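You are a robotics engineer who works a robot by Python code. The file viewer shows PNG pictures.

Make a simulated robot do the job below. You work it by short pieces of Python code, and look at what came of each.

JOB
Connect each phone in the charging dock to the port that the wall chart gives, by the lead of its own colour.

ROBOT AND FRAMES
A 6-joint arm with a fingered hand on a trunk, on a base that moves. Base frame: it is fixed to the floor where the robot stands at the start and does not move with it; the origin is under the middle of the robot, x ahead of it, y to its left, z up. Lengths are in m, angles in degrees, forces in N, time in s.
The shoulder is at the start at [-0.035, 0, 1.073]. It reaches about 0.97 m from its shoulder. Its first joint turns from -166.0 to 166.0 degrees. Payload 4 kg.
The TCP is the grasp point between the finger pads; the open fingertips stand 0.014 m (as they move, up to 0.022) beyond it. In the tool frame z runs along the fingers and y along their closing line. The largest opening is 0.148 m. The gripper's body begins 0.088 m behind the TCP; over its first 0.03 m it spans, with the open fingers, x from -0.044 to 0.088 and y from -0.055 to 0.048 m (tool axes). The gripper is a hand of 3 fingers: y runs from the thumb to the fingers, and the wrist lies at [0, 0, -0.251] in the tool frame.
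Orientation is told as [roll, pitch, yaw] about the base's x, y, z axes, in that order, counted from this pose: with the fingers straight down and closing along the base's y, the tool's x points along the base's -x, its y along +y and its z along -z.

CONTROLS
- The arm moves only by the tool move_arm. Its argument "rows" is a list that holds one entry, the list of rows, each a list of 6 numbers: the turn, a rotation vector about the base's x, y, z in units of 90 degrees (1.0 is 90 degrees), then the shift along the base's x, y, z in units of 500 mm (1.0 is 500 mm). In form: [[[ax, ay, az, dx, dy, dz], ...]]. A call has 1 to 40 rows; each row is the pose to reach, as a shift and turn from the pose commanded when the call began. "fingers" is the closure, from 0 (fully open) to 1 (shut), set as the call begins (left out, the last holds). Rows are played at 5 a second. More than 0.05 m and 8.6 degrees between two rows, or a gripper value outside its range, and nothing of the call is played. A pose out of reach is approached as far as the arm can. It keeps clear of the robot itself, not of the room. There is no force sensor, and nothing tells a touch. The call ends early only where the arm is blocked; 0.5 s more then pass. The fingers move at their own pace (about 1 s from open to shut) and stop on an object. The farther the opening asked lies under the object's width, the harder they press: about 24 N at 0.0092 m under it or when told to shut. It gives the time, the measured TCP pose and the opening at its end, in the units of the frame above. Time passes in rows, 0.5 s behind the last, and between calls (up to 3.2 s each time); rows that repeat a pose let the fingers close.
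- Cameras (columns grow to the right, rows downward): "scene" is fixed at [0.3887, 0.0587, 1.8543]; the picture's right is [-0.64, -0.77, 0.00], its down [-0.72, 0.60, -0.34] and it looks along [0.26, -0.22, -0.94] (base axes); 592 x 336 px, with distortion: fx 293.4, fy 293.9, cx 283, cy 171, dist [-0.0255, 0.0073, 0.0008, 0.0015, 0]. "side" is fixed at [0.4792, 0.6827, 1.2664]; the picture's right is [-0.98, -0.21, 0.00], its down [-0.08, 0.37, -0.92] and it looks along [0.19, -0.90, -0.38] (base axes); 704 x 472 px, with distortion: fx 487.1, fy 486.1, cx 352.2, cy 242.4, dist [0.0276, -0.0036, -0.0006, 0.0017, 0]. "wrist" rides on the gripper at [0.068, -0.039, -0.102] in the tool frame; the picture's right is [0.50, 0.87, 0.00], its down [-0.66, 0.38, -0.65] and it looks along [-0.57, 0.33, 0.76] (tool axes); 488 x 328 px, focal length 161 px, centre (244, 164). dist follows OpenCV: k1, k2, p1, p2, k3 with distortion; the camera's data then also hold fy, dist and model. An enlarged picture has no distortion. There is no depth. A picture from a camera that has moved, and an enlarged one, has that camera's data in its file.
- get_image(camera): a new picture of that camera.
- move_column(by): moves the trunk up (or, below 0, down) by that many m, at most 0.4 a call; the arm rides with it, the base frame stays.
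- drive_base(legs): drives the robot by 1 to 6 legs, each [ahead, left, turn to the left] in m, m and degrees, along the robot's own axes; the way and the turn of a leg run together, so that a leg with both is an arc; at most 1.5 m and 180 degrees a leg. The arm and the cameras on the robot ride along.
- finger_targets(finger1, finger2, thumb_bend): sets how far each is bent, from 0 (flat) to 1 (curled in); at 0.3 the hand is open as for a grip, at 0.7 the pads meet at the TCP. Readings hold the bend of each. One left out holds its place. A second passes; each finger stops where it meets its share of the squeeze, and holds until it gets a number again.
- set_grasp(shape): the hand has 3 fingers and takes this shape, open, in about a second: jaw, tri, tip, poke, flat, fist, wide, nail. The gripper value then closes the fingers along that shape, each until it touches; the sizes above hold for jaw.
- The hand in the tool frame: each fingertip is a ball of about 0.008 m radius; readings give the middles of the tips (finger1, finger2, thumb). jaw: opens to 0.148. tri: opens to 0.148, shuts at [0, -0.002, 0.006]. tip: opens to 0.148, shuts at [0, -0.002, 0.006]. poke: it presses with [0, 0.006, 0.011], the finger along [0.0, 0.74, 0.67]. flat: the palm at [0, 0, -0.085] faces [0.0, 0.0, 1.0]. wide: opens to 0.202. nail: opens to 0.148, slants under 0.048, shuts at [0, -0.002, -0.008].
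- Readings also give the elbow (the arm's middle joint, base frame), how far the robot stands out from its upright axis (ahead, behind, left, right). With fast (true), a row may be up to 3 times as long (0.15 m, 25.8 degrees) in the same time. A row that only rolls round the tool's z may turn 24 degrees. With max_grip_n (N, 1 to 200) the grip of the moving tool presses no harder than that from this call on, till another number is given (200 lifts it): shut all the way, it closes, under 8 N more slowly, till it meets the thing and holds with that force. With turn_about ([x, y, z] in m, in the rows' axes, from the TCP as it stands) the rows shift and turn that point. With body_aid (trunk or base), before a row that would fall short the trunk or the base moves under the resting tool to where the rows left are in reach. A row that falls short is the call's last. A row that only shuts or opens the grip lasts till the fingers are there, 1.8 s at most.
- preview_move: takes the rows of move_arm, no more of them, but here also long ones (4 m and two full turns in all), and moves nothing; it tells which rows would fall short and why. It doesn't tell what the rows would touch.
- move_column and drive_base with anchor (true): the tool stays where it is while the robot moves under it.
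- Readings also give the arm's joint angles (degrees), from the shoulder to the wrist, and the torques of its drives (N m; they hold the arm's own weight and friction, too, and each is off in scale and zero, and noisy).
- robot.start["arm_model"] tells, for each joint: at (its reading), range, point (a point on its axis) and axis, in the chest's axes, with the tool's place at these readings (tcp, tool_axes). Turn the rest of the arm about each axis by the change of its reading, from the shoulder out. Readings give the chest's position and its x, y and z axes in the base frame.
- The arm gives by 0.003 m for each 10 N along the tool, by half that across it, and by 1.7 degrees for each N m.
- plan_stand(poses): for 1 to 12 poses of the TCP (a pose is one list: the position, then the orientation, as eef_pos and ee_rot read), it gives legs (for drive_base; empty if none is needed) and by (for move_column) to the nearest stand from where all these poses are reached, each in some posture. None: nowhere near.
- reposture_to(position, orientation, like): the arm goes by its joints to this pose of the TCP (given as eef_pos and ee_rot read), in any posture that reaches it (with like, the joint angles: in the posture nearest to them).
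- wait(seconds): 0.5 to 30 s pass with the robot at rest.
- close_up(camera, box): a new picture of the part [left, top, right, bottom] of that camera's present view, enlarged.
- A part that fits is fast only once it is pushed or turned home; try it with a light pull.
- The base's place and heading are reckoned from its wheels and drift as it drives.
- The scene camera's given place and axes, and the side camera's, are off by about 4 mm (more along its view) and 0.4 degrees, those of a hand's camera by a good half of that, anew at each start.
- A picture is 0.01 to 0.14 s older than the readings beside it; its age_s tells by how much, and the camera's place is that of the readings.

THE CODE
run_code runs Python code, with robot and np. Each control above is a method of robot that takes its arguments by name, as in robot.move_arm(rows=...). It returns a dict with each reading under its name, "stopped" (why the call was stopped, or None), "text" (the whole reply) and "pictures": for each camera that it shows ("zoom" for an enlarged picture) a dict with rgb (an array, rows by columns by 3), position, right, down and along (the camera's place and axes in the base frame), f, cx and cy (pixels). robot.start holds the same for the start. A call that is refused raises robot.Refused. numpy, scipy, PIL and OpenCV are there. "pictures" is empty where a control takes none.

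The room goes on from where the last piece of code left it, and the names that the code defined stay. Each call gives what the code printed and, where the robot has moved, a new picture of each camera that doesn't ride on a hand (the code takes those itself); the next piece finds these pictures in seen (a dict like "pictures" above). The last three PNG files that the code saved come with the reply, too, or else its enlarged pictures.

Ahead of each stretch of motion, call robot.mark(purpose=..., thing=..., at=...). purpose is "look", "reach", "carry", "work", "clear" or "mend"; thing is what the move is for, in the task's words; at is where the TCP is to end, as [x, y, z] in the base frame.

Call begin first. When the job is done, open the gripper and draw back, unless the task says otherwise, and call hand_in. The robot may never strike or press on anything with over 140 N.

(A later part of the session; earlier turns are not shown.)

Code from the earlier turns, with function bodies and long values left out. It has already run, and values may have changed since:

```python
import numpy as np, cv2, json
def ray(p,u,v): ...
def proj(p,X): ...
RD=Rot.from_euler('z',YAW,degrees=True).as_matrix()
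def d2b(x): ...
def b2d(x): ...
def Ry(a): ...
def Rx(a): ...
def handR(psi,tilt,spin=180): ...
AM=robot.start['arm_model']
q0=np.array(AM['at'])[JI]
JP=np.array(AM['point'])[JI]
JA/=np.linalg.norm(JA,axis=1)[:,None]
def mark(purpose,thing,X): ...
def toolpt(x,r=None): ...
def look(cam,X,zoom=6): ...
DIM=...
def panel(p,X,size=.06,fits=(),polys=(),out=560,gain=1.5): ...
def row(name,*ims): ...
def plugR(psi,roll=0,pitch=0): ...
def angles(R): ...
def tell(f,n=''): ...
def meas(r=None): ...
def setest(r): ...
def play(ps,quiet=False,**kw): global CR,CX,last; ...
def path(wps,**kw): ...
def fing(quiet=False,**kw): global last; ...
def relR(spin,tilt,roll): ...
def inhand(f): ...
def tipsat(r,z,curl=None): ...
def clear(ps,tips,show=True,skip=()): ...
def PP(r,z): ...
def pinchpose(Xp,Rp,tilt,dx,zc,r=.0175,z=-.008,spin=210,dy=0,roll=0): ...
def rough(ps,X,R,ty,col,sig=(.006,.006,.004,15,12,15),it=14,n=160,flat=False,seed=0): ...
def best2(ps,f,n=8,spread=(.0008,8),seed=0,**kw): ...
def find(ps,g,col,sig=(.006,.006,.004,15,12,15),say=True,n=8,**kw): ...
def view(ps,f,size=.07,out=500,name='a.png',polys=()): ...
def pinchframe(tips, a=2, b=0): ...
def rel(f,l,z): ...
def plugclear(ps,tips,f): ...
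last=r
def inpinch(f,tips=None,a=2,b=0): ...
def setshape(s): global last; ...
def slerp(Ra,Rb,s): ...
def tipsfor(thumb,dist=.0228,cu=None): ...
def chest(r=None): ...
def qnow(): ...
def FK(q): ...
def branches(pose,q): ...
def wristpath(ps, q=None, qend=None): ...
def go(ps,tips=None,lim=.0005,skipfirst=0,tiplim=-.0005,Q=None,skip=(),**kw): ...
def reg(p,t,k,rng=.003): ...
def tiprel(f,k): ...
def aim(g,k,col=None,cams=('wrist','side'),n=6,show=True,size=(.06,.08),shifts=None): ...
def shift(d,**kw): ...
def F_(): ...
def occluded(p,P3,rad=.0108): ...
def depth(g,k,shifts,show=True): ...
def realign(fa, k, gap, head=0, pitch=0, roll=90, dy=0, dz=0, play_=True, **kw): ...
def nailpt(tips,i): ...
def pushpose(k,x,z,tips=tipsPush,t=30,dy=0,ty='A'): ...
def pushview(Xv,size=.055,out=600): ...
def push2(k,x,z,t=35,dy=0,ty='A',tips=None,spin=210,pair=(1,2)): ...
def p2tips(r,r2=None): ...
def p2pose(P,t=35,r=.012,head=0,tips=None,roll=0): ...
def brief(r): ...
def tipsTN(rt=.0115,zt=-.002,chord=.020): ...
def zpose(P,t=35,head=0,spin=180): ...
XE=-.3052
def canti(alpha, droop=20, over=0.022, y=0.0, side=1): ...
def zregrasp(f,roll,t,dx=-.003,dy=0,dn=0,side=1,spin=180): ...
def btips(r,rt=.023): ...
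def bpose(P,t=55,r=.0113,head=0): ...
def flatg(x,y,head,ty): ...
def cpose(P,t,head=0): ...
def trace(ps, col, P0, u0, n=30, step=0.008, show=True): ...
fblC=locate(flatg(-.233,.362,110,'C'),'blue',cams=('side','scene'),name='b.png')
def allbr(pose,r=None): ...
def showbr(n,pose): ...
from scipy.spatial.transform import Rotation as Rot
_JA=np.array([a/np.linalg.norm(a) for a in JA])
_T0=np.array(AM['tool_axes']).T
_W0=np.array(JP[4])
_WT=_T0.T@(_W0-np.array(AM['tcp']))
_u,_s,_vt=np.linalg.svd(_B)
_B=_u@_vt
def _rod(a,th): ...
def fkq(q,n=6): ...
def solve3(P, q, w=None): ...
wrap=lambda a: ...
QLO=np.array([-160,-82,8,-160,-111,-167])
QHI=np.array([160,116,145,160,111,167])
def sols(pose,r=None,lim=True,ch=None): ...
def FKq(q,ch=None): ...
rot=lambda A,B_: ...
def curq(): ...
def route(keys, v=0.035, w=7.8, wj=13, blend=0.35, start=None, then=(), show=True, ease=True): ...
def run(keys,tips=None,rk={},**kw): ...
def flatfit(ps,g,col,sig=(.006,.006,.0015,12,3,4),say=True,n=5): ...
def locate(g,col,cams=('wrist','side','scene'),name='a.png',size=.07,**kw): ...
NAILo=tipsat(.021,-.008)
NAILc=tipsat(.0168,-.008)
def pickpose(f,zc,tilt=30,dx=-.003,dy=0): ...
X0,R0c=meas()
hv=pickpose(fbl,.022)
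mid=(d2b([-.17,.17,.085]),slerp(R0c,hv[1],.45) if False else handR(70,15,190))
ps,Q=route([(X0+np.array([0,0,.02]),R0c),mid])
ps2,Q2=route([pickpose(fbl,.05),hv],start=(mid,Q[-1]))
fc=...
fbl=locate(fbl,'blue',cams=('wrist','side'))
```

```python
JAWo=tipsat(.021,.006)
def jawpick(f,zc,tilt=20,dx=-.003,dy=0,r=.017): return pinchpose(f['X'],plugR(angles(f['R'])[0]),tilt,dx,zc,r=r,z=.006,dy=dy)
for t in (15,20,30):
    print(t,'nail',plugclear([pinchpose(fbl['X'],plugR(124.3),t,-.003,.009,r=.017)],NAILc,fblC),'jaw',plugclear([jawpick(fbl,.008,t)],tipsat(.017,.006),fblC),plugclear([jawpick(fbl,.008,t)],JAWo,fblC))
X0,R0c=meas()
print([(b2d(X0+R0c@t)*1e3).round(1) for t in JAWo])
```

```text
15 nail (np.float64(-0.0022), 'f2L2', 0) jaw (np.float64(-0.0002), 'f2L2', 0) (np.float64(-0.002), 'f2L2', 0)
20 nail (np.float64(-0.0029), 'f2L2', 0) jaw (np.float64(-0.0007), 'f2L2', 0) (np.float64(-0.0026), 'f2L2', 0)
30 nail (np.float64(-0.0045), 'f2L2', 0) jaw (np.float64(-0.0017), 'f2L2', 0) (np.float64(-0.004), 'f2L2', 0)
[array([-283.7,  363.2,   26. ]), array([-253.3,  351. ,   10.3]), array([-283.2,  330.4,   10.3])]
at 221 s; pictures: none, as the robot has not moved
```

```python
run([jawpick(fbl,.020,15)],tips=JAWo,rk=dict(v=.012),max_grip_n=8,quiet=True)
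r=fing(finger1=.60,finger2=.635,thumb_bend=.63)
inpinch(fbl,a=2,b=1)
```

```text
rows 4 keys [[36, 56, -63], [17, 51, -44]] later []
table:10.3 f2L1@0 | table:-1.1 nail2@0
Traceback (most recent call last):
  File "code198", line 1, in <module>
    run([jawpick(fbl,.020,15)],tips=JAWo,rk=dict(v=.012),max_grip_n=8,quiet=True)
    ~~~^^^^^^^^^^^^^^^^^^^^^^^^^^^^^^^^^^^^^^^^^^^^^^^^^^^^^^^^^^^^^^^^^^^^^^^^^^
  File "code194", line 68, in run
    ps,Q=route(keys,**rk);return go(ps,tips=tips,Q=Q,**kw)
                                 ~~^^^^^^^^^^^^^^^^^^^^^^^
  File "code136", line 32, in go
    if bad or max(E)>.5 or (Q<lo_).any() or (Q>hi_).any() or np.abs(np.diff(np.vstack([qnow(),Q]),axis=0)).max()>26: raise RuntimeError(f'not played {bad} {Q.min(0).round()} {Q.max(0).round()}')
                                                                                                                     ^^^^^^^^^^^^^^^^^^^^^^^^^^^^^^^^^^^^^^^^^^^^^^^^^^^^^^^^^^^^^^^^^^^^^^^^^^^^^
RuntimeError: not played [('tabletip', (np.float64(-0.0010987620390747743), 'nail2', 0, 'table'))] [ -9.  16. 103.  17.  51. -61.] [ -3.  19. 104.  33.  55. -44.]
at 221 s; pictures: none, as the robot has not moved
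```

```python
run([jawpick(fbl,.020,15)],rk=dict(v=.012),max_grip_n=8,quiet=True)
r=fing(finger1=.60,finger2=.635,thumb_bend=.63)
fbl=locate(fbl,'blue',cams=('wrist','side'))
inpinch(fbl,a=2,b=1)
```

```text
rows 4 keys [[36, 56, -63], [17, 51, -44]] later []
table:17.3 f2L1@0 | table:13.5 nail2@0
t 223.5  D [-267.6  339.8   28. ] read-cmd [-0.   0.8 -0.4] bend [0.7, 0.71, 0.64] tips [[13.4, 8.0, -4.9], [-11.9, 7.0, -4.4], [-0.3, -10.7, -5.8]] F [-0.9  0.6  0.6]
blue pos mm [-264.4  337.4    3.4] head,pitch,roll [124.7  -0.1  -0.9] sd [0.07 0.27 0.53 0.79 1.5  0.23] inl 0.69/140
   offsets [[-1.1, -0.5, -0.5]] inl [0.59, 0.69]
balls in plug frame [[-3.2, 10.0, 28.9], [-4.1, -11.1, 26.9]] wrist dir [-0.26 -0.01  0.97]
at 223 s; pictures: scene, side, a.png
```

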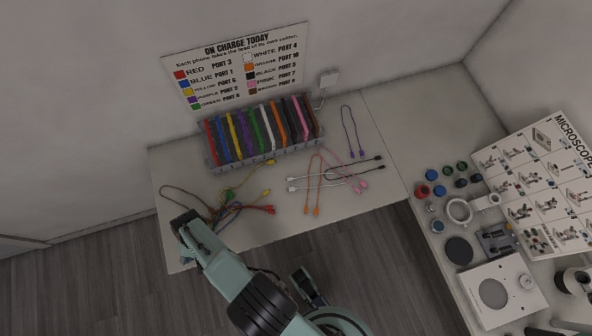

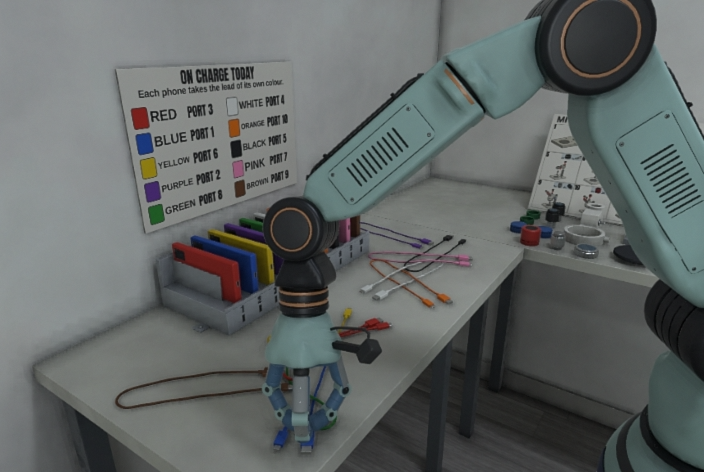

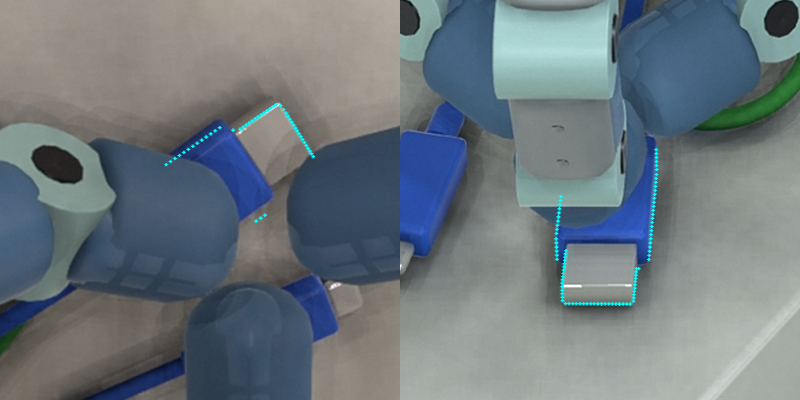

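```python
def wait(s=.5):
    global last
    r=robot.wait(seconds=s);last=r;setest(r);brief(r);return r
r=wait(.8)
```

```text
t 224.3  D [-267.6  339.8   28. ] read-cmd [ 0.1  0.9 -0.4] bend [0.66, 0.7, 0.64] tips [[15.9, 9.9, 0.4], [-12.1, 6.7, -0.9], [-0.5, -10.4, -4.2]] F [-0.8  0.4  1. ]
at 224 s; pictures: scene, side
```

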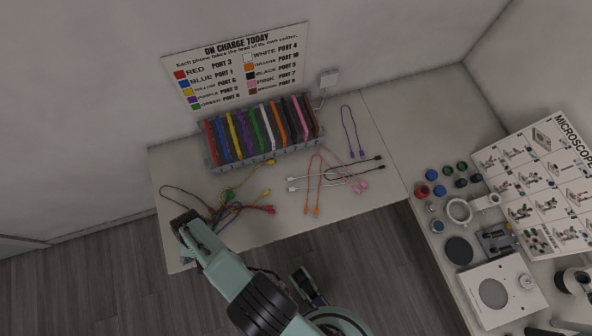

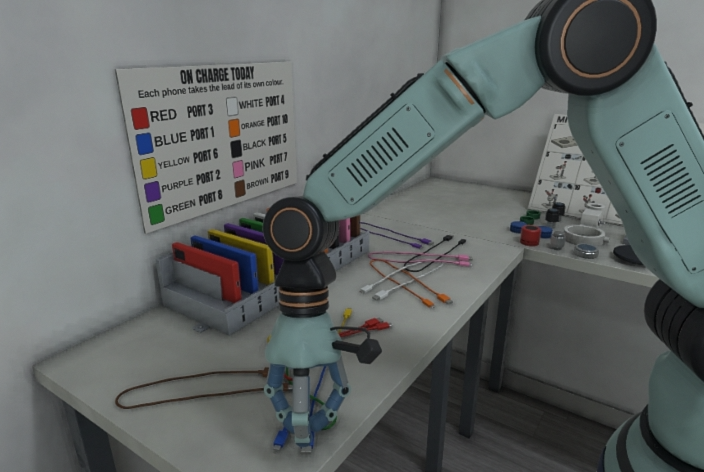

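```python
r=play([meas()],max_grip_n=200)
```

```text
t 225.0  D [-267.6  339.8   28. ] read-cmd [ 0.1  0.8 -0.4] bend [0.6, 0.63, 0.62] tips [[22.8, 13.0, 5.4], [-18.2, 9.8, 5.6], [0.8, -17.5, 2.5]] F [-0.8  0.3  0.6]
at 225 s; pictures: scene, side
```

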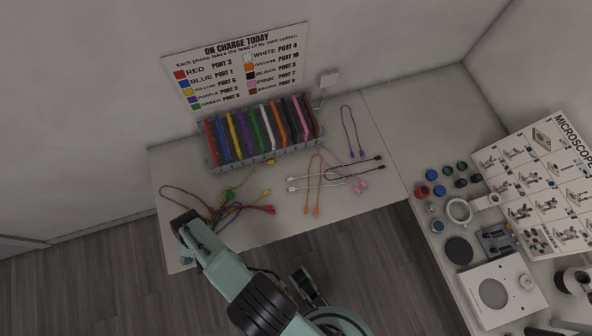

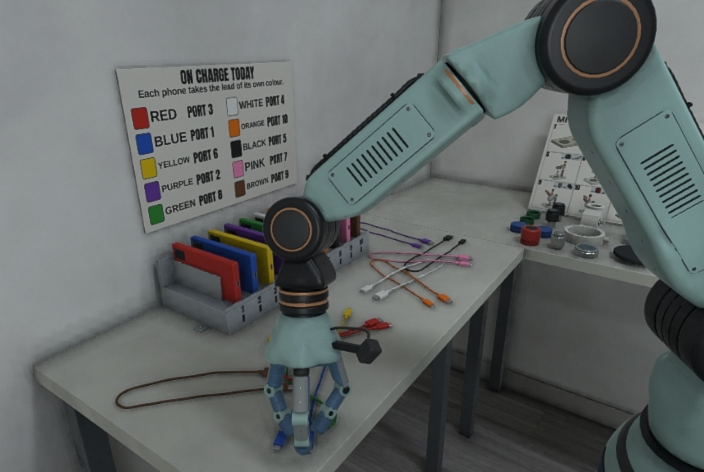

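```python
r=fing(thumb_bend=.615)
def tipsnow(): return [np.array(t) for t in last['fingertips']]
def pairpose(f,zc,tilt,dx=-.004,dy=0,a=2,b=1,tips=None,roll=0):
    tips=tips or tipsnow();o,Fp=pinchframe(tips,a,b);Rp=plugR(angles(f['R'])[0]);R=Rp@Rx(-roll)@Ry(-tilt)@Fp.T
    d=b2d(f['X']+Rp@np.array([dx,dy,0]));return d2b([d[0],d[1],zc])-R@o,R
tg=pairpose(fbl,.0086,15)
print(plugclear([tg],tipsnow(),fblC),plugclear([tg],tipsnow(),fbl));clear([tg],tipsnow())
print(np.linalg.norm(tipsnow()[2]-tipsnow()[1]))
```

```text
t 225.9  D [-267.6  339.8   28. ] read-cmd [ 0.1  0.8 -0.4] bend [0.6, 0.63, 0.62] tips [[22.8, 13.0, 5.4], [-18.2, 9.8, 5.6], [-0.8, -23.3, 5.4]] F [-0.8  0.3  1.1]
(np.float64(-0.0024), 'f2L2', 0) (np.float64(0.0028), 'f3L2', 0)
table:10.2 f2L1@0 | table:-4.4 nail3@0
0.03739532056287257
at 226 s; pictures: scene, side
```

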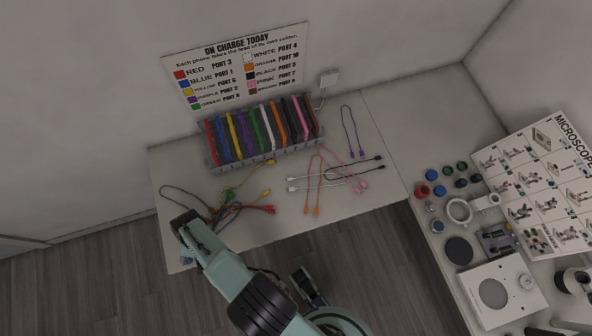

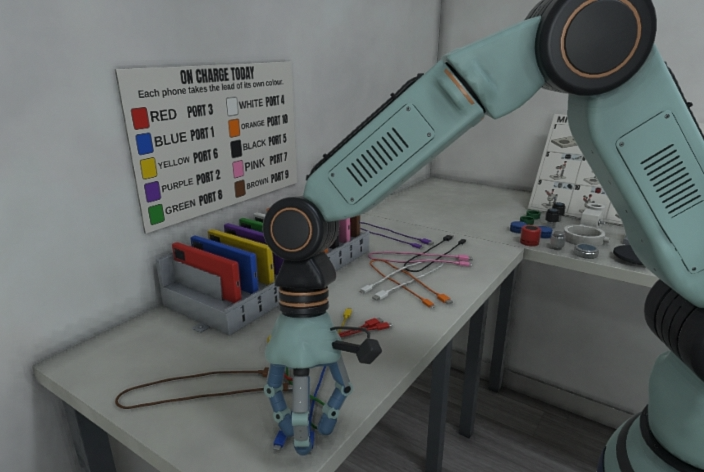

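```python
tq0=last['joint torques']
tg=pairpose(fbl,.0088,15,dy=.0012)
run([tg],rk=dict(v=.006),tiplim=-.006,max_grip_n=8)
r=fing(finger2=.70,thumb_bend=.70)
ims=[panel(look(c,fbl['X'],4 if c=='wrist' else 6),fbl['X'],.08,out=500,gain=1.8) for c in ('wrist','side')];row('a.png',*ims)
```

```text
rows 3 keys [[17, 51, -44], [17, 49, -43]] later []
table:10.4 f2L1@2 | table:-4.2 nail3@2
t 227.1  D [-267.4  342.3   17.1] read-cmd [0.1 0.5 1.4] bend [0.6, 0.63, 0.61] tips [[22.8, 13.0, 5.4], [-18.2, 9.8, 5.6], [-0.8, -23.3, 5.4]] F [-0.2 -0.9  5.9]
t 228.1  D [-267.4  342.3   17.1] read-cmd [0.1 0.6 1.6] bend [0.6, 0.64, 0.63] tips [[22.8, 13.0, 5.4], [-15.7, 9.0, 5.8], [0.2, -21.8, 5.6]] F [-1.1 -2.1  5.9]
at 228 s; pictures: scene, side, a.png
```

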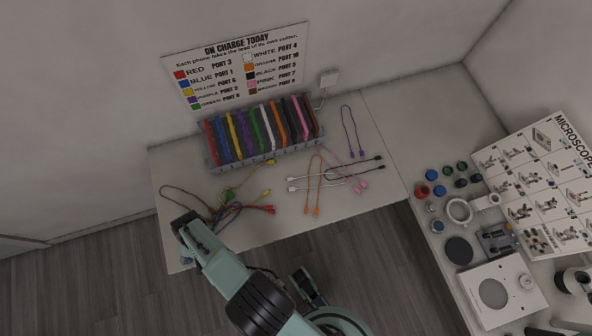

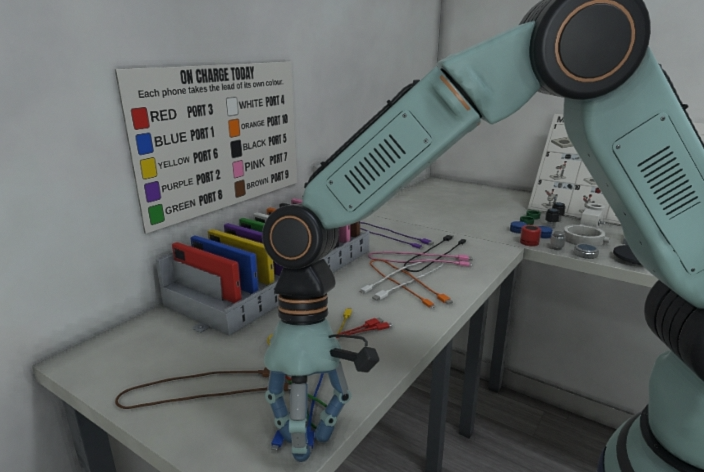

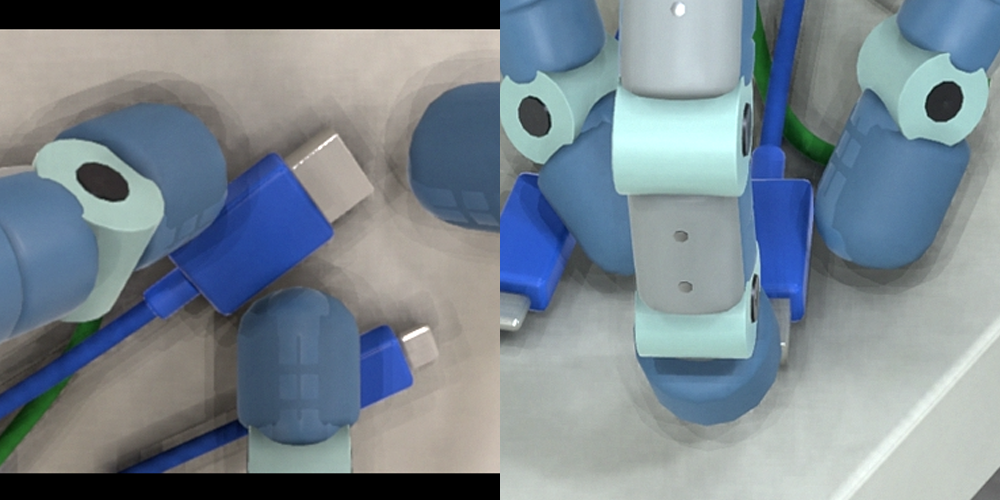

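```python
X0,R0c=meas()
r=play([(X0+np.array([0,0,.0008]),R0c)]*2,max_grip_n=12)
print(np.linalg.norm(tipsnow()[2]-tipsnow()[1]))
ims=[panel(look(c,fbl['X'],4 if c=='wrist' else 6),fbl['X'],.08,out=500,gain=1.8) for c in ('wrist','side')];row('a.png',*ims)
```

```text
t 229.0  D [-267.4  342.3   17.9] read-cmd [-0.2  0.7 -0.1] bend [0.6, 0.64, 0.64] tips [[22.8, 13.0, 5.4], [-15.7, 9.0, 5.8], [0.1, -21.4, 7.0]] F [-0.9 -1.2  3.1]
0.034281773583057215
at 229 s; pictures: scene, side, a.png
```

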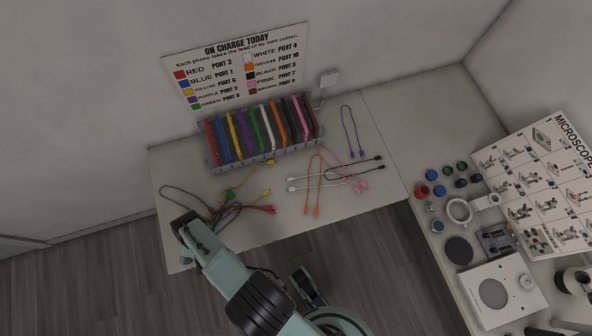

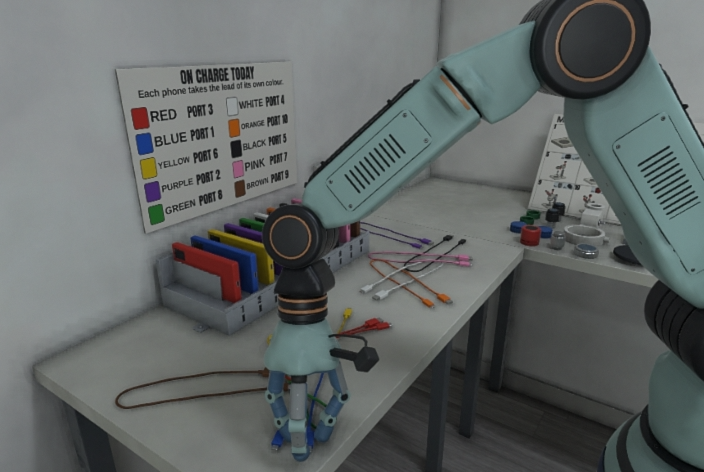

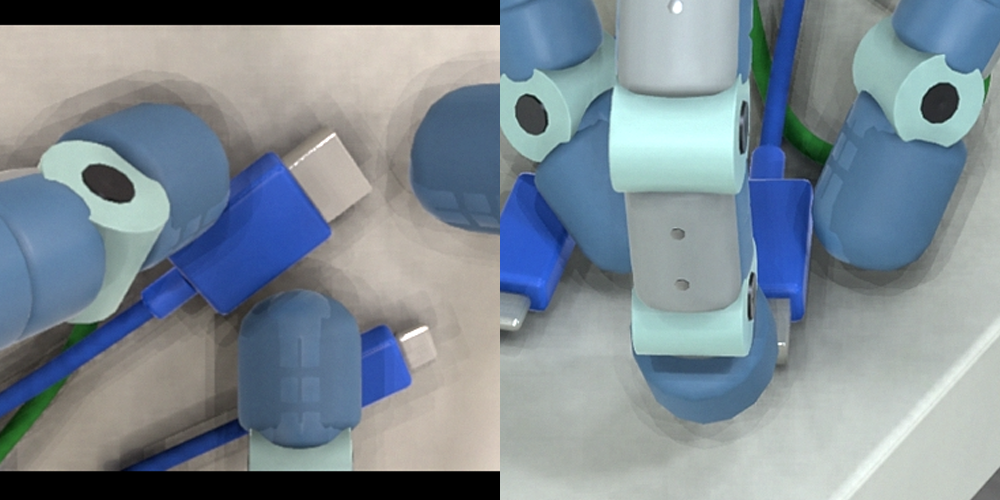

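```python
X0,R0c=meas()
r=play([(X0+np.array([0,0,.0009]),R0c)])
r=fing(finger2=.70,thumb_bend=.70)
print(np.linalg.norm(tipsnow()[2]-tipsnow()[1]),[(b2d(toolpt(t))*1e3).round(1) for t in tipsnow()])
ims=[panel(look(c,fbl['X'],4 if c=='wrist' else 6),fbl['X'],.08,out=500,gain=1.8) for c in ('wrist','side')];row('a.png',*ims)
```

```text
t 229.7  D [-267.4  342.3   18.8] read-cmd [-0.4  0.4 -1. ] bend [0.6, 0.64, 0.65] tips [[22.8, 13.0, 5.4], [-15.7, 9.0, 5.8], [0.2, -19.6, 6.7]] F [-0.5 -1.1  3.1]
t 231.0  D [-267.4  342.3   18.8] read-cmd [-0.2 -0.3  0.8] bend [0.6, 0.62, 0.76] tips [[22.8, 13.0, 5.4], [-14.9, 14.1, 8.8], [-0.1, 1.3, 0.3]] F [ 0.4 -0.5  4.9]
0.021333776037073232 [array([-281.9,  364.9,   20.4]), array([-249.1,  350. ,    8.7]), array([-266.8,  343.5,   18.7])]
at 231 s; pictures: scene, side, a.png
```

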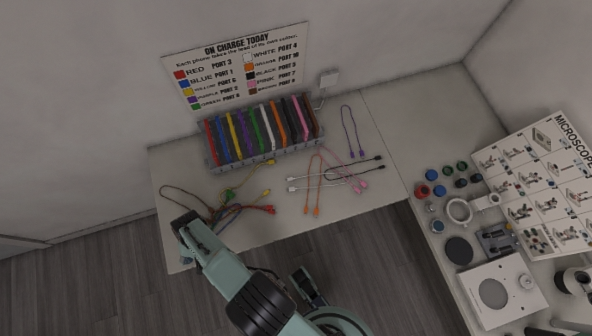

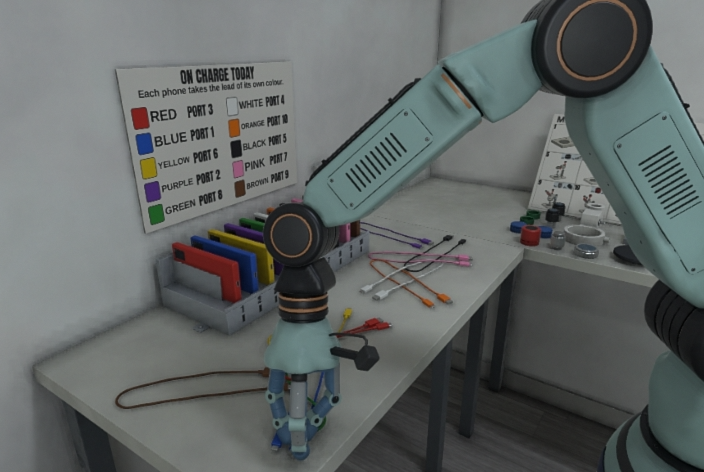

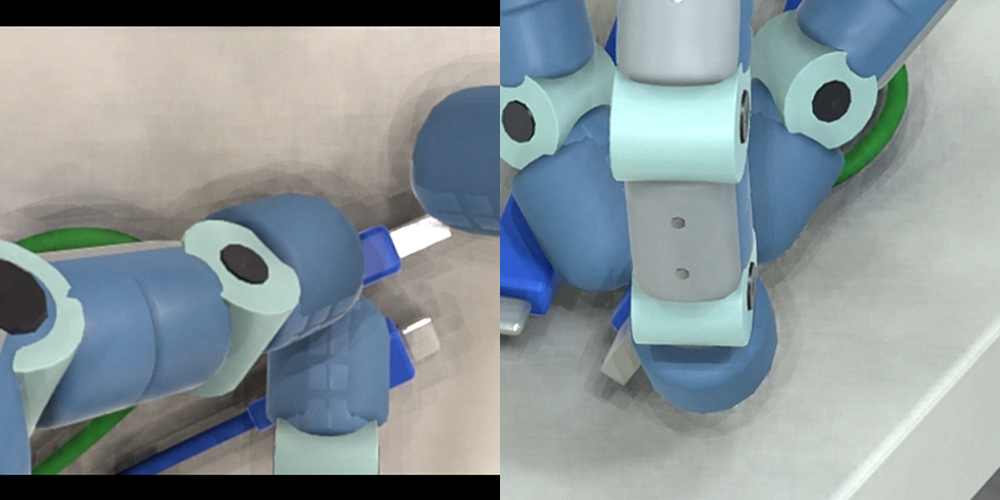

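```python
tps=tipsnow();Pm=toolpt((tps[1]+tps[2])/2)
g=dict(fbl,X=Pm+fbl['R'][:,0]*.001,R=plugR(110,-60,0))
ps=[look(c,g['X'],4 if c=='wrist' else 6) for c in ('wrist','side','scene')]
f=find(ps[:2],g,'blue',(.004,.004,.003,12,10,15));view(ps,f,.08,out=520);inpinch(f,a=2,b=1)
fbl2=f
```

```text
fit pos mm [-261.   339.4   10.8] head,pitch,roll [ 99.5   0.6 -69.2] sd [0.52 1.14 1.56 6.1  4.09 2.34] inl 0.43/37
   offsets [[0.0, 0.0, 0.0]] rough [-261.6  340.2   10.2] [ 98.   3. -70.]
balls in plug frame [[5.1, -5.6, 7.5], [8.5, -2.8, -13.4]] wrist dir [-0.23 -0.94  0.24]
at 231 s; pictures: a.png
```

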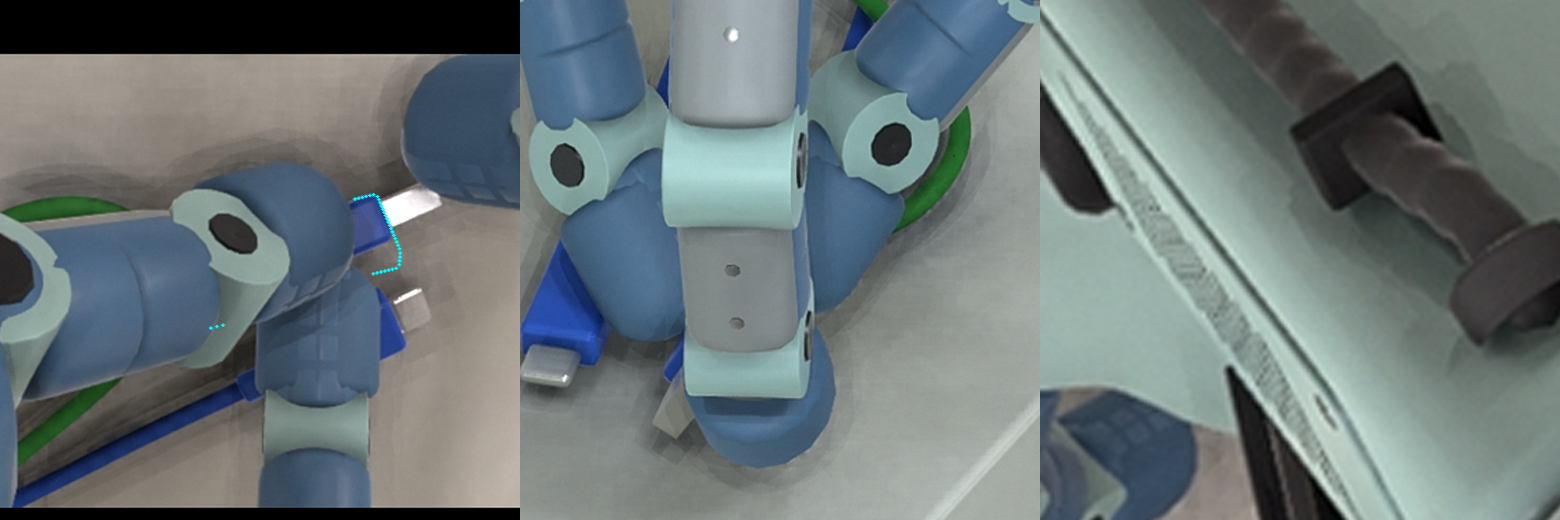

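```python
Xv=Pm+fbl['R'][:,0]*.008
ps=[look(c,Xv,6) for c in ('wrist','side')]
row('a.png',*[panel(p,Xv,.05,out=700,gain=1.6) for p in ps])
for p in ps: v=p['position']-Xv;print(p['cam'],(plugR(124.3).T@v/np.linalg.norm(v)).round(2))
print([(plugR(124.3).T@(toolpt(t)-fbl['X'])*1e3).round(1) for t in tps])
```

```text
wrist [0.05 0.56 0.83]
side [0.71 0.11 0.69]
[array([32.5, -1. , 17. ]), array([  1.7, -19.8,   5.3]), array([ 6.3, -1.5, 15.3])]
at 231 s; pictures: a.png
```

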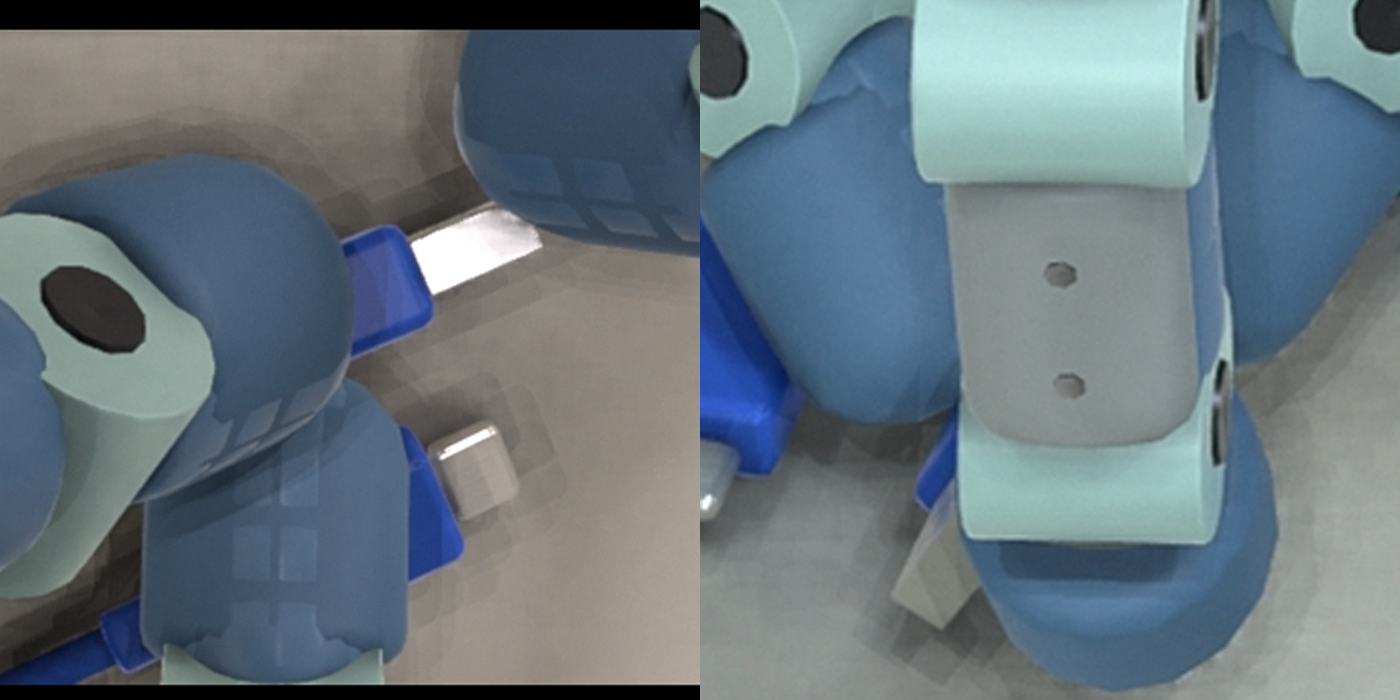

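```python
def tri(pts):
    A=np.zeros((3,3));b=np.zeros(3)
    for p,uv in pts:
        o,d=ray(p,*uv);M=np.eye(3)-np.outer(d,d);A+=M;b+=M@o
    return np.linalg.solve(A,b)
def unpanel(p,X,size,out,uv):
    c=proj(p,X)[0];hw=size/2*p['f']/((X-p['position'])@p['along']);s=out/2/hw;return c+(np.array(uv)-out/2)/s
A_=ray(ps[0],*unpanel(ps[0],Xv,.05,700,(535,225)));print(A_)
Pt=tri([(ps[0],unpanel(ps[0],Xv,.05,700,(533,225))),(ps[1],unpanel(ps[1],Xv,.05,700,(917,612-0)) if False else unpanel(ps[1],Xv,.05,700,(217,612)))])
print('low end of tip',(plugR(124.3).T@(Pt-fbl['X'])*1e3).round(1))
best=None
for h in (112,118):
  for pi in (-8,0,8):
    Rg=plugR(h,56,pi);g=dict(fbl,R=Rg,X=Pt+Rg@np.array([-.0205,.006,0]))
    f=best2(ps,g,n=3,spread=(.0005,3))
    if best is None or f['inl']*f['n']**.5>best['inl']*best['n']**.5: best=f
tell(best);inpinch(best,a=2,b=1);row('a.png',*[panel(p,Xv,.05,[best],out=700,gain=1.6) for p in ps])
```

```text
(array([0.5639, 0.2312, 0.9266]), array([ 0.5371,  0.1745, -0.8253]))
low end of tip [ 27.9 -17.9   1.2]
 pos mm [-261.1  350.2    9.5] head,pitch,roll [109.9  -0.   56.3] sd [1.34 1.38 0.17 1.65 0.6  1.78] inl 0.73/56
balls in plug frame [[-4.3, 11.8, -1.2], [-4.2, -7.0, 8.9]] wrist dir [-0.25  0.77  0.59]
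at 231 s; pictures: a.png
```

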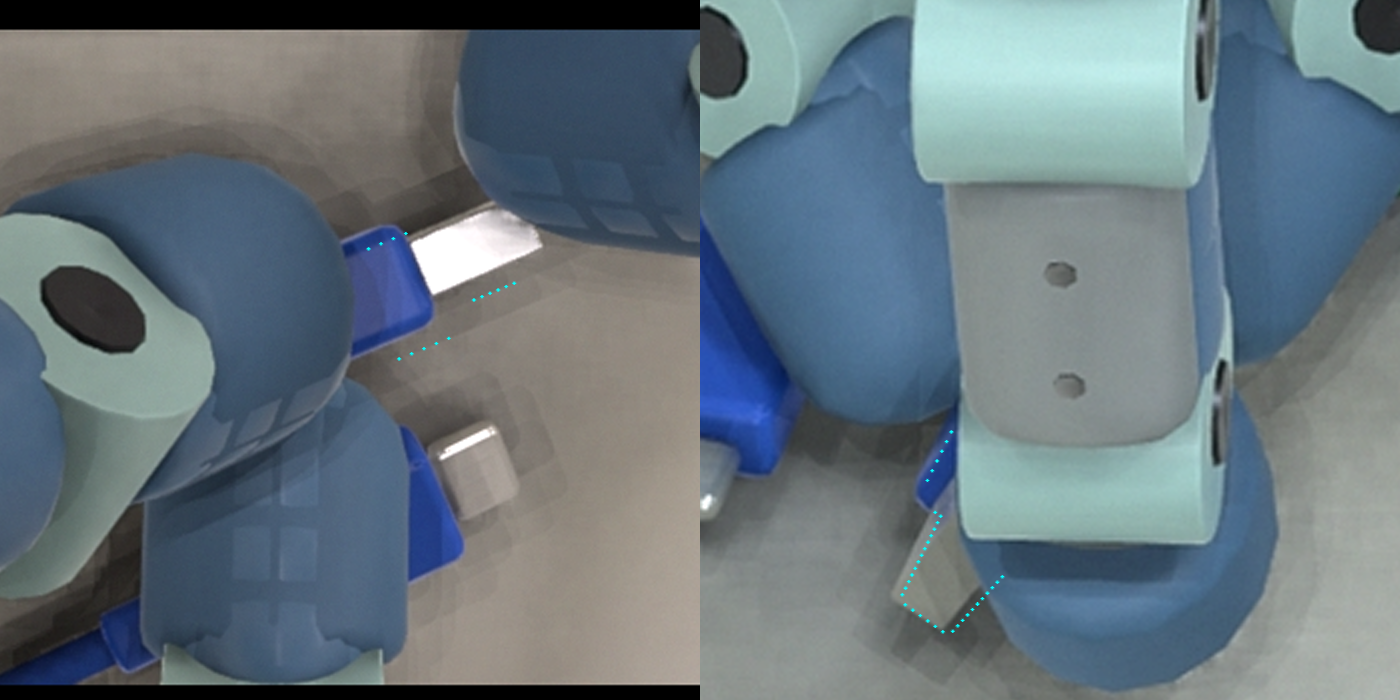

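```python
X0,R0c=meas()
mark('mend','blue lead, large plug',X0+np.array([0,0,.012]))
r=fing(thumb_bend=.60,finger2=.62)
go(path([(X0+np.array([0,0,.010]),R0c)],v=.006),tiplim=-.007,max_grip_n=200,fingers=.80)
fbl=locate(dict(fbl,X=d2b([-.261,.347,.004]),R=plugR(115)),'blue',cams=('wrist','side'),size=.09)
inpinch(fbl,a=2,b=1)
```

```text
t 232.4  D [-267.4  342.3   18.8] read-cmd [ 0.2 -0.  -0.3] bend [0.6, 0.61, 0.6] tips [[22.8, 13.0, 5.4], [-20.7, 16.8, 4.8], [0.3, -26.2, 5.7]] F [ 0.1  0.2 -1.1]
table:15.2 f3L1@0 | table:-0.5 nail3@0
n 3 end [ -9.  16. 104.  17.  51. -42.] min|j5| 50.0 maxstep [0. 0. 0. 0. 1. 0.] err 0.0
t 233.6  D [-267.4  342.3   28.8] read-cmd [0.7 0.9 0.3] bend [0.69, 0.69, 0.53] tips [[17.7, 10.2, -9.7], [-17.9, 10.0, -9.5], [-0.7, -26.4, -7.7]] F [ 0.1 -0.3  0.7]
blue pos mm [-266.  341.    3.] head,pitch,roll [116.2  -4.1   1.1] sd [0.08 0.2  0.37 1.   0.57 0.24] inl 0.69/193
   offsets [[1.3, -0.1, 0.8]] inl [0.71, 0.69]
balls in plug frame [[-17.9, 21.9, 28.2], [-11.0, -17.6, 31.9]] wrist dir [-0.32 -0.01  0.95]
at 234 s; pictures: scene, side, a.png
```

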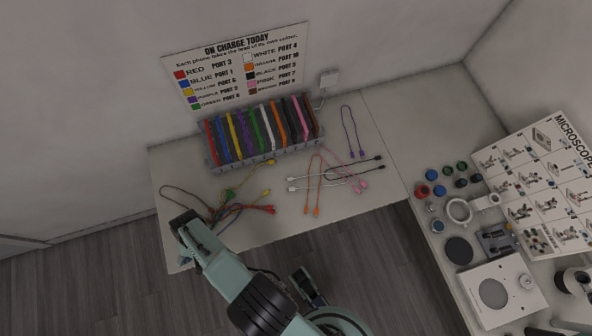

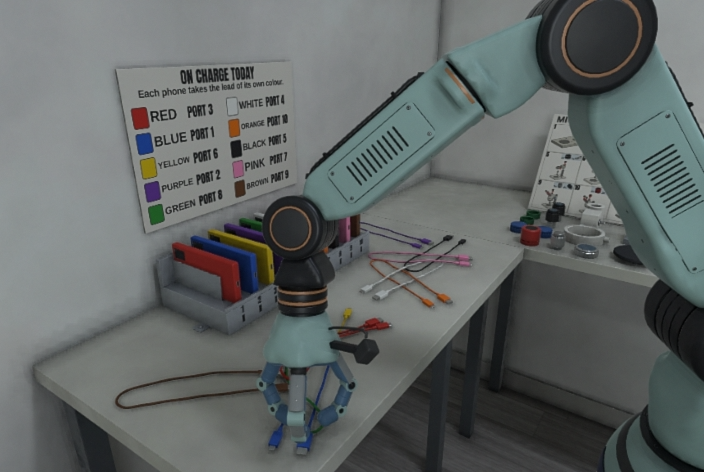

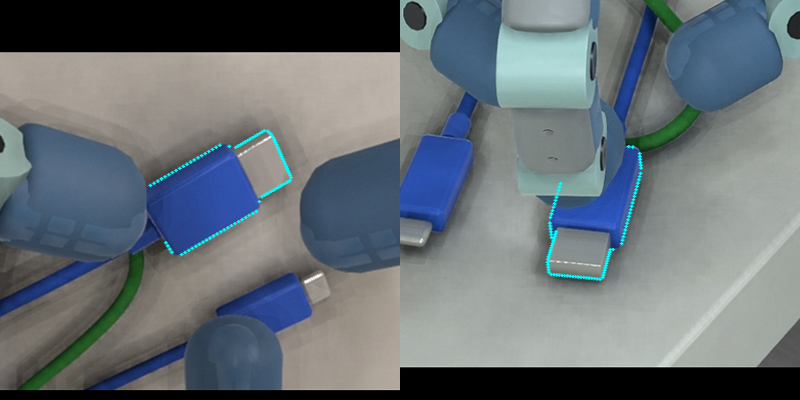

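```python
def nailpick(f,tilt=25,dx=-.003,dy=0,zc=.0072,grip=.92,force=8,lift=.012,hover=True):
    k=([pickpose(f,.020,tilt,dx,dy)] if hover else [])+[pickpose(f,.0095,tilt,dx,dy)]
    run(k,tips=NAILo,rk=dict(v=.007,show=False),tiplim=-.008,lim=-.003,quiet=True)
    P=pickpose(f,zc,tilt,dx,dy);r=play([P]*3,fingers=grip,max_grip_n=force)
    if lift: r=play(path([(P[0]+np.array([0,0,lift]),P[1])],v=.005))
    print('chord',np.linalg.norm(tipsnow()[2]-tipsnow()[1]).round(4))
def held(f,col,cams=('wrist','side'),sig=(.003,.003,.003,8,10,8),a=2,b=1,size=.07,name='a.png'):
    ps=[look(c,f['X'],4 if c=='wrist' else 6) for c in cams];h=find(ps,f,col,sig);view(ps,h,size,out=460,name=name);inpinch(h,a=a,b=b);h['ps']=ps;return h
mark('reach','blue lead, large plug',pickpose(fbl,.007,20)[0])
nailpick(fbl,20,dy=.0005)
h=held(dict(fbl,X=fbl['X']+np.array([0,0,.010])),'blue')
```

```text
table:5.1 f3L1@5 | table:-1.2 nail3@5
t 236.2  D [-271.   350.     3.5] read-cmd [ 1.6 -1.1  3. ] bend [0.73, 0.71, 0.59] tips [[10.8, 6.3, -9.8], [-14.0, 9.4, -10.2], [0.2, -15.9, -9.4]] F [ 4.3 -2.7  9.1]
t 237.3  D [-271.   350.    15.5] read-cmd [ 0.5  2.  -0.9] bend [0.74, 0.71, 0.6] tips [[8.3, 4.9, -10.5], [-14.1, 9.9, -8.4], [0.0, -14.3, -8.0]] F [ 0.   0.1 -0.9]
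chord 0.028
fit pos mm [-269.5  341.9   18.7] head,pitch,roll [127.5  16.7  20.1] sd [0.4  0.84 0.61 1.44 1.27 1.65] inl 0.39/74
   offsets [[-0.1, -0.1, 0.0]] rough [-268.8  341.9   18.2] [124.  15.  19.]
balls in plug frame [[1.0, 10.2, -2.0], [-4.4, -14.9, 9.3]] wrist dir [-0.05  0.4   0.91]
at 237 s; pictures: scene, side, a.png
```

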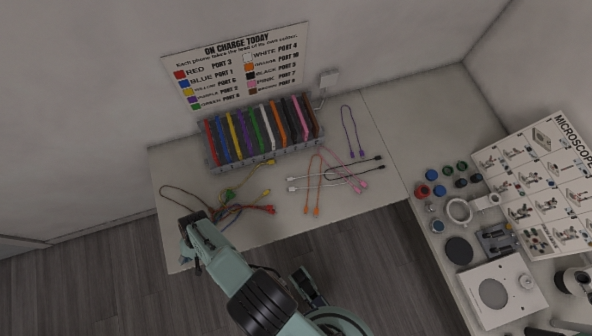

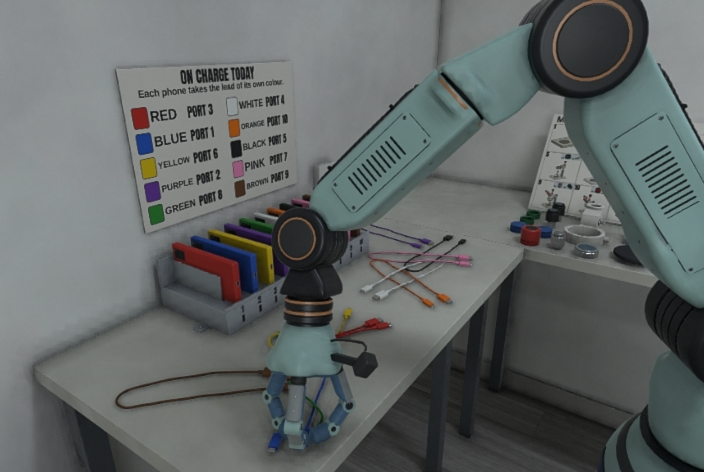

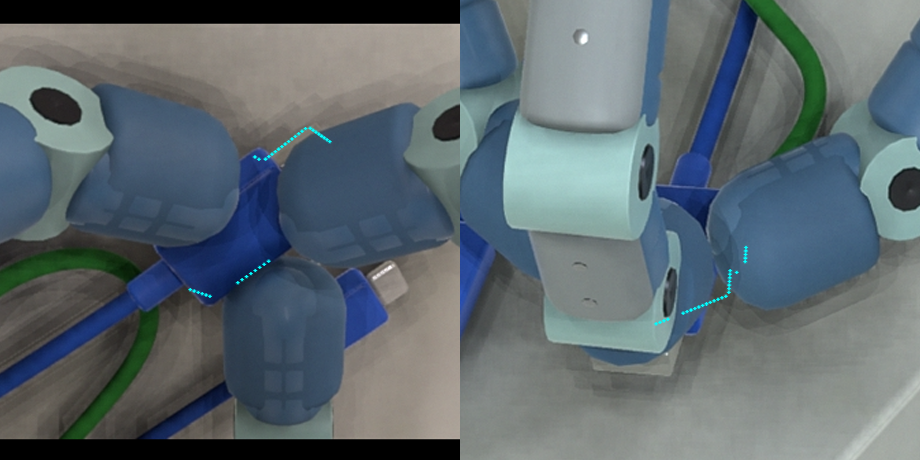

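```python
def guesspinch(ty,a=2,b=1,off=(.003,0,-.005),pitch=0):
    tps=tipsnow();o,Fp=pinchframe(tps,a,b);X,R=meas();y=R@Fp[:,1];x=np.cross(y,[0,0,1]);x/=np.linalg.norm(x);Rp=np.c_[x,y,np.cross(x,y)]@Ry(-pitch)
    return dict(X=X+R@o+Rp@np.array(off),R=Rp,ty=ty,d=DIM[ty])
def multi(ps,gs,n=4,**kw):
    fs=[]
    for g in gs:
        try: fs.append(best2(ps,g,n=n,**kw))
        except Exception as e: pass
    return max(fs,key=lambda f:f['inl']*min(f['n'],120)**.3)
h=multi(h['ps'],[guesspinch('A',pitch=p) for p in (0,-10,-20)]);tell(h);inpinch(h,a=2,b=1)
ps=[look(c,h['X'],4 if c=='wrist' else 6) for c in ('wrist','side')];view(ps,h,.07,out=560)
```

```text
pos mm [-267.6  343.9   15.9] head,pitch,roll [116.4   5.4   0.2] sd [0.24 0.46 0.73 1.56 1.76 0.98] inl 0.47/92
balls in plug frame [[-2.0, 12.8, 4.9], [-2.2, -15.2, 5.3]] wrist dir [-0.25  0.    0.97]
at 237 s; pictures: a.png
```

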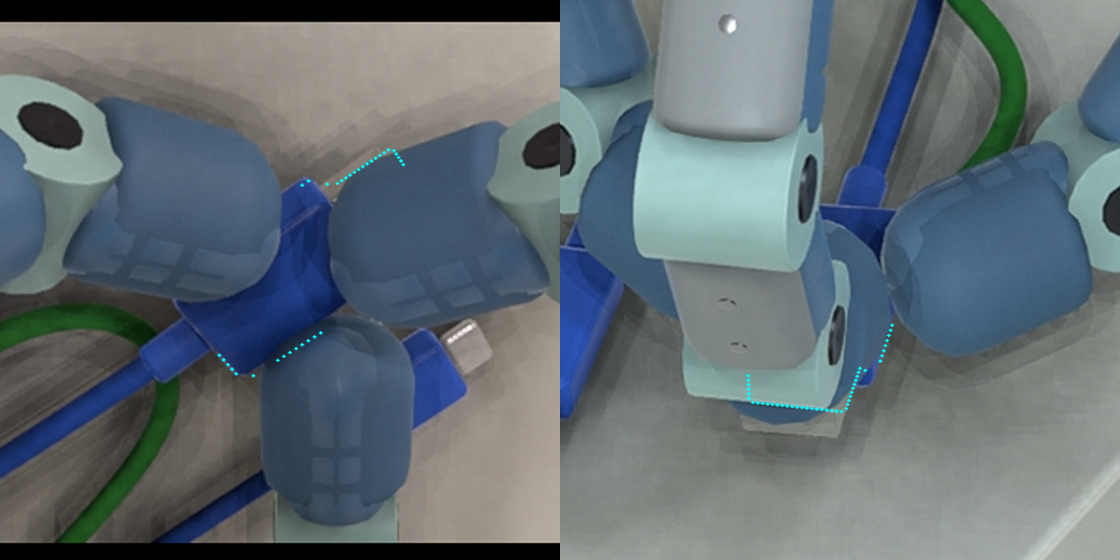

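```python
def edgeplug(E,head,over,droop=0,z=.004):
    R=plugR(head,0,-droop);return dict(X=d2b([E[0],E[1],z])+R[:,0]*over,R=R,ty='A',d=DIM['A'])
def holdpose(g,f): R=f['R']@g['R'].T;return f['X']-R@g['X'],R
gb=inhand(guesspinch('A',off=(.0022,0,-.005),pitch=-3))
E=(XE,.366)
k=[holdpose(gb,edgeplug(E,128,.004,z=.014)),holdpose(gb,edgeplug(E,135,.044,z=.009)),holdpose(gb,edgeplug(E,135,.034,z=.0065))]
mark('carry','blue lead, large plug',k[-1][0])
run(k,rk=dict(v=.014,blend=.15),tiplim=-.002)
Xv=edgeplug(E,135,.02)['X']
row('a.png',*[panel(look(c,Xv,3 if c=='wrist' else 4),Xv,.16,out=500) for c in ('wrist','side','scene')])
```

```text
rows 10 keys [[26, 47, -45], [27, 50, -53], [25, 50, -54], [26, 51, -56]] later []
table:5.2 f2L1@9 | table:4.8 f2L2@9
t 239.8  D [-335.9  394.2    6.8] read-cmd [-0.5  0.6  0.2] bend [0.74, 0.71, 0.6] tips [[8.3, 4.9, -10.5], [-14.1, 9.9, -8.4], [0.0, -14.3, -8.0]] F [ 0.4  0.5 -0.6]
at 240 s; pictures: scene, side, a.png
```

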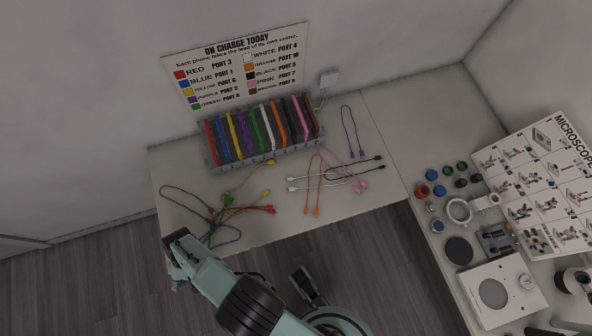

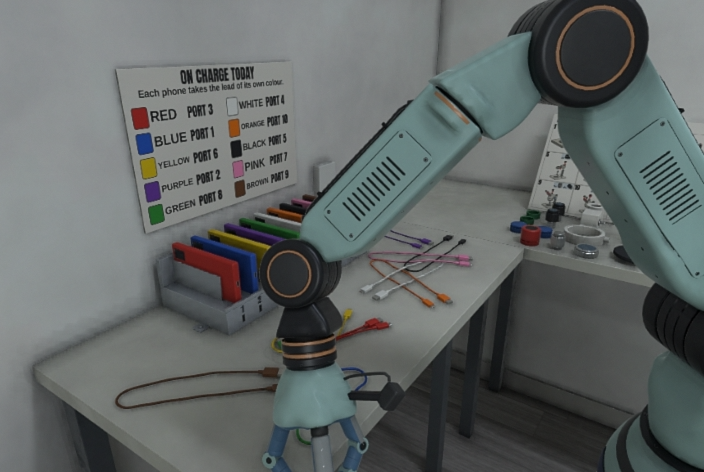

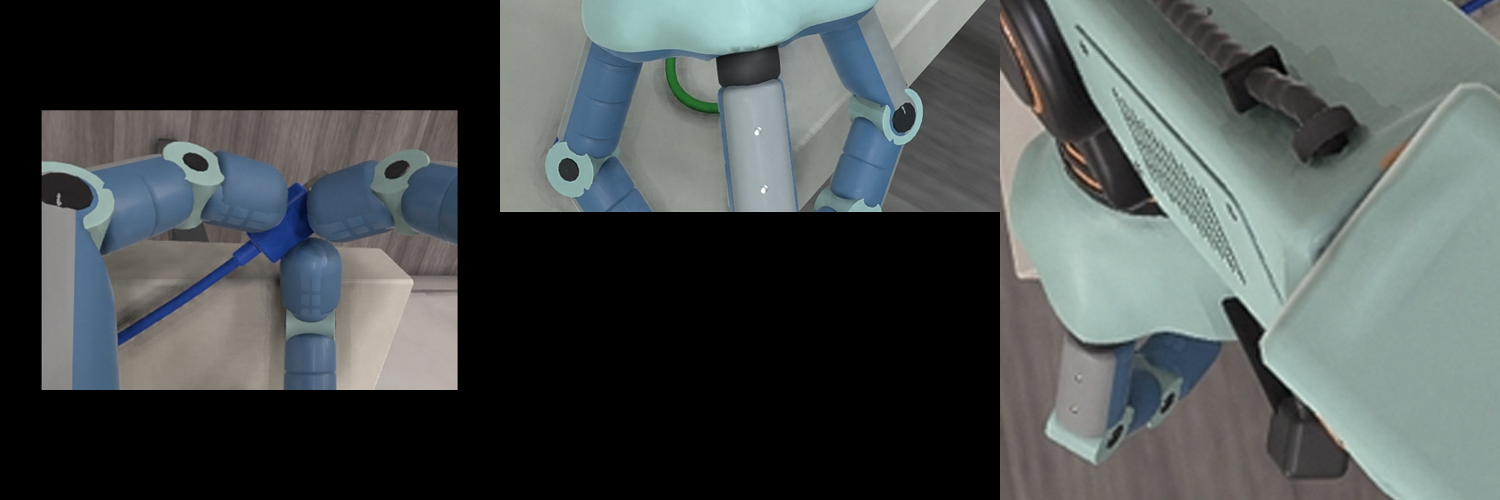

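```python
X0,R0c=meas()
up=(X0+RD@np.array([-.004,-.004,.030]),R0c)
mark('clear','blue lead, large plug',up[0])
r=play([(X0,R0c)]+path([up],v=.012),fingers=.74,max_grip_n=200)
Xv=edgeplug(E,135,.03,25)['X']
row('a.png',*[panel(look(c,Xv,3 if c=='wrist' else 4),Xv,.12,out=600) for c in ('wrist','scene')])
```

```text
t 242.2  D [-339.9  390.2   36.8] read-cmd [-0.9  1.8 -0.3] bend [0.64, 0.64, 0.53] tips [[22.3, 12.8, -7.5], [-22.7, 14.2, -8.3], [0.2, -27.0, -8.3]] F [ 0.7 -0.2 -0.1]
at 242 s; pictures: scene, side, a.png
```

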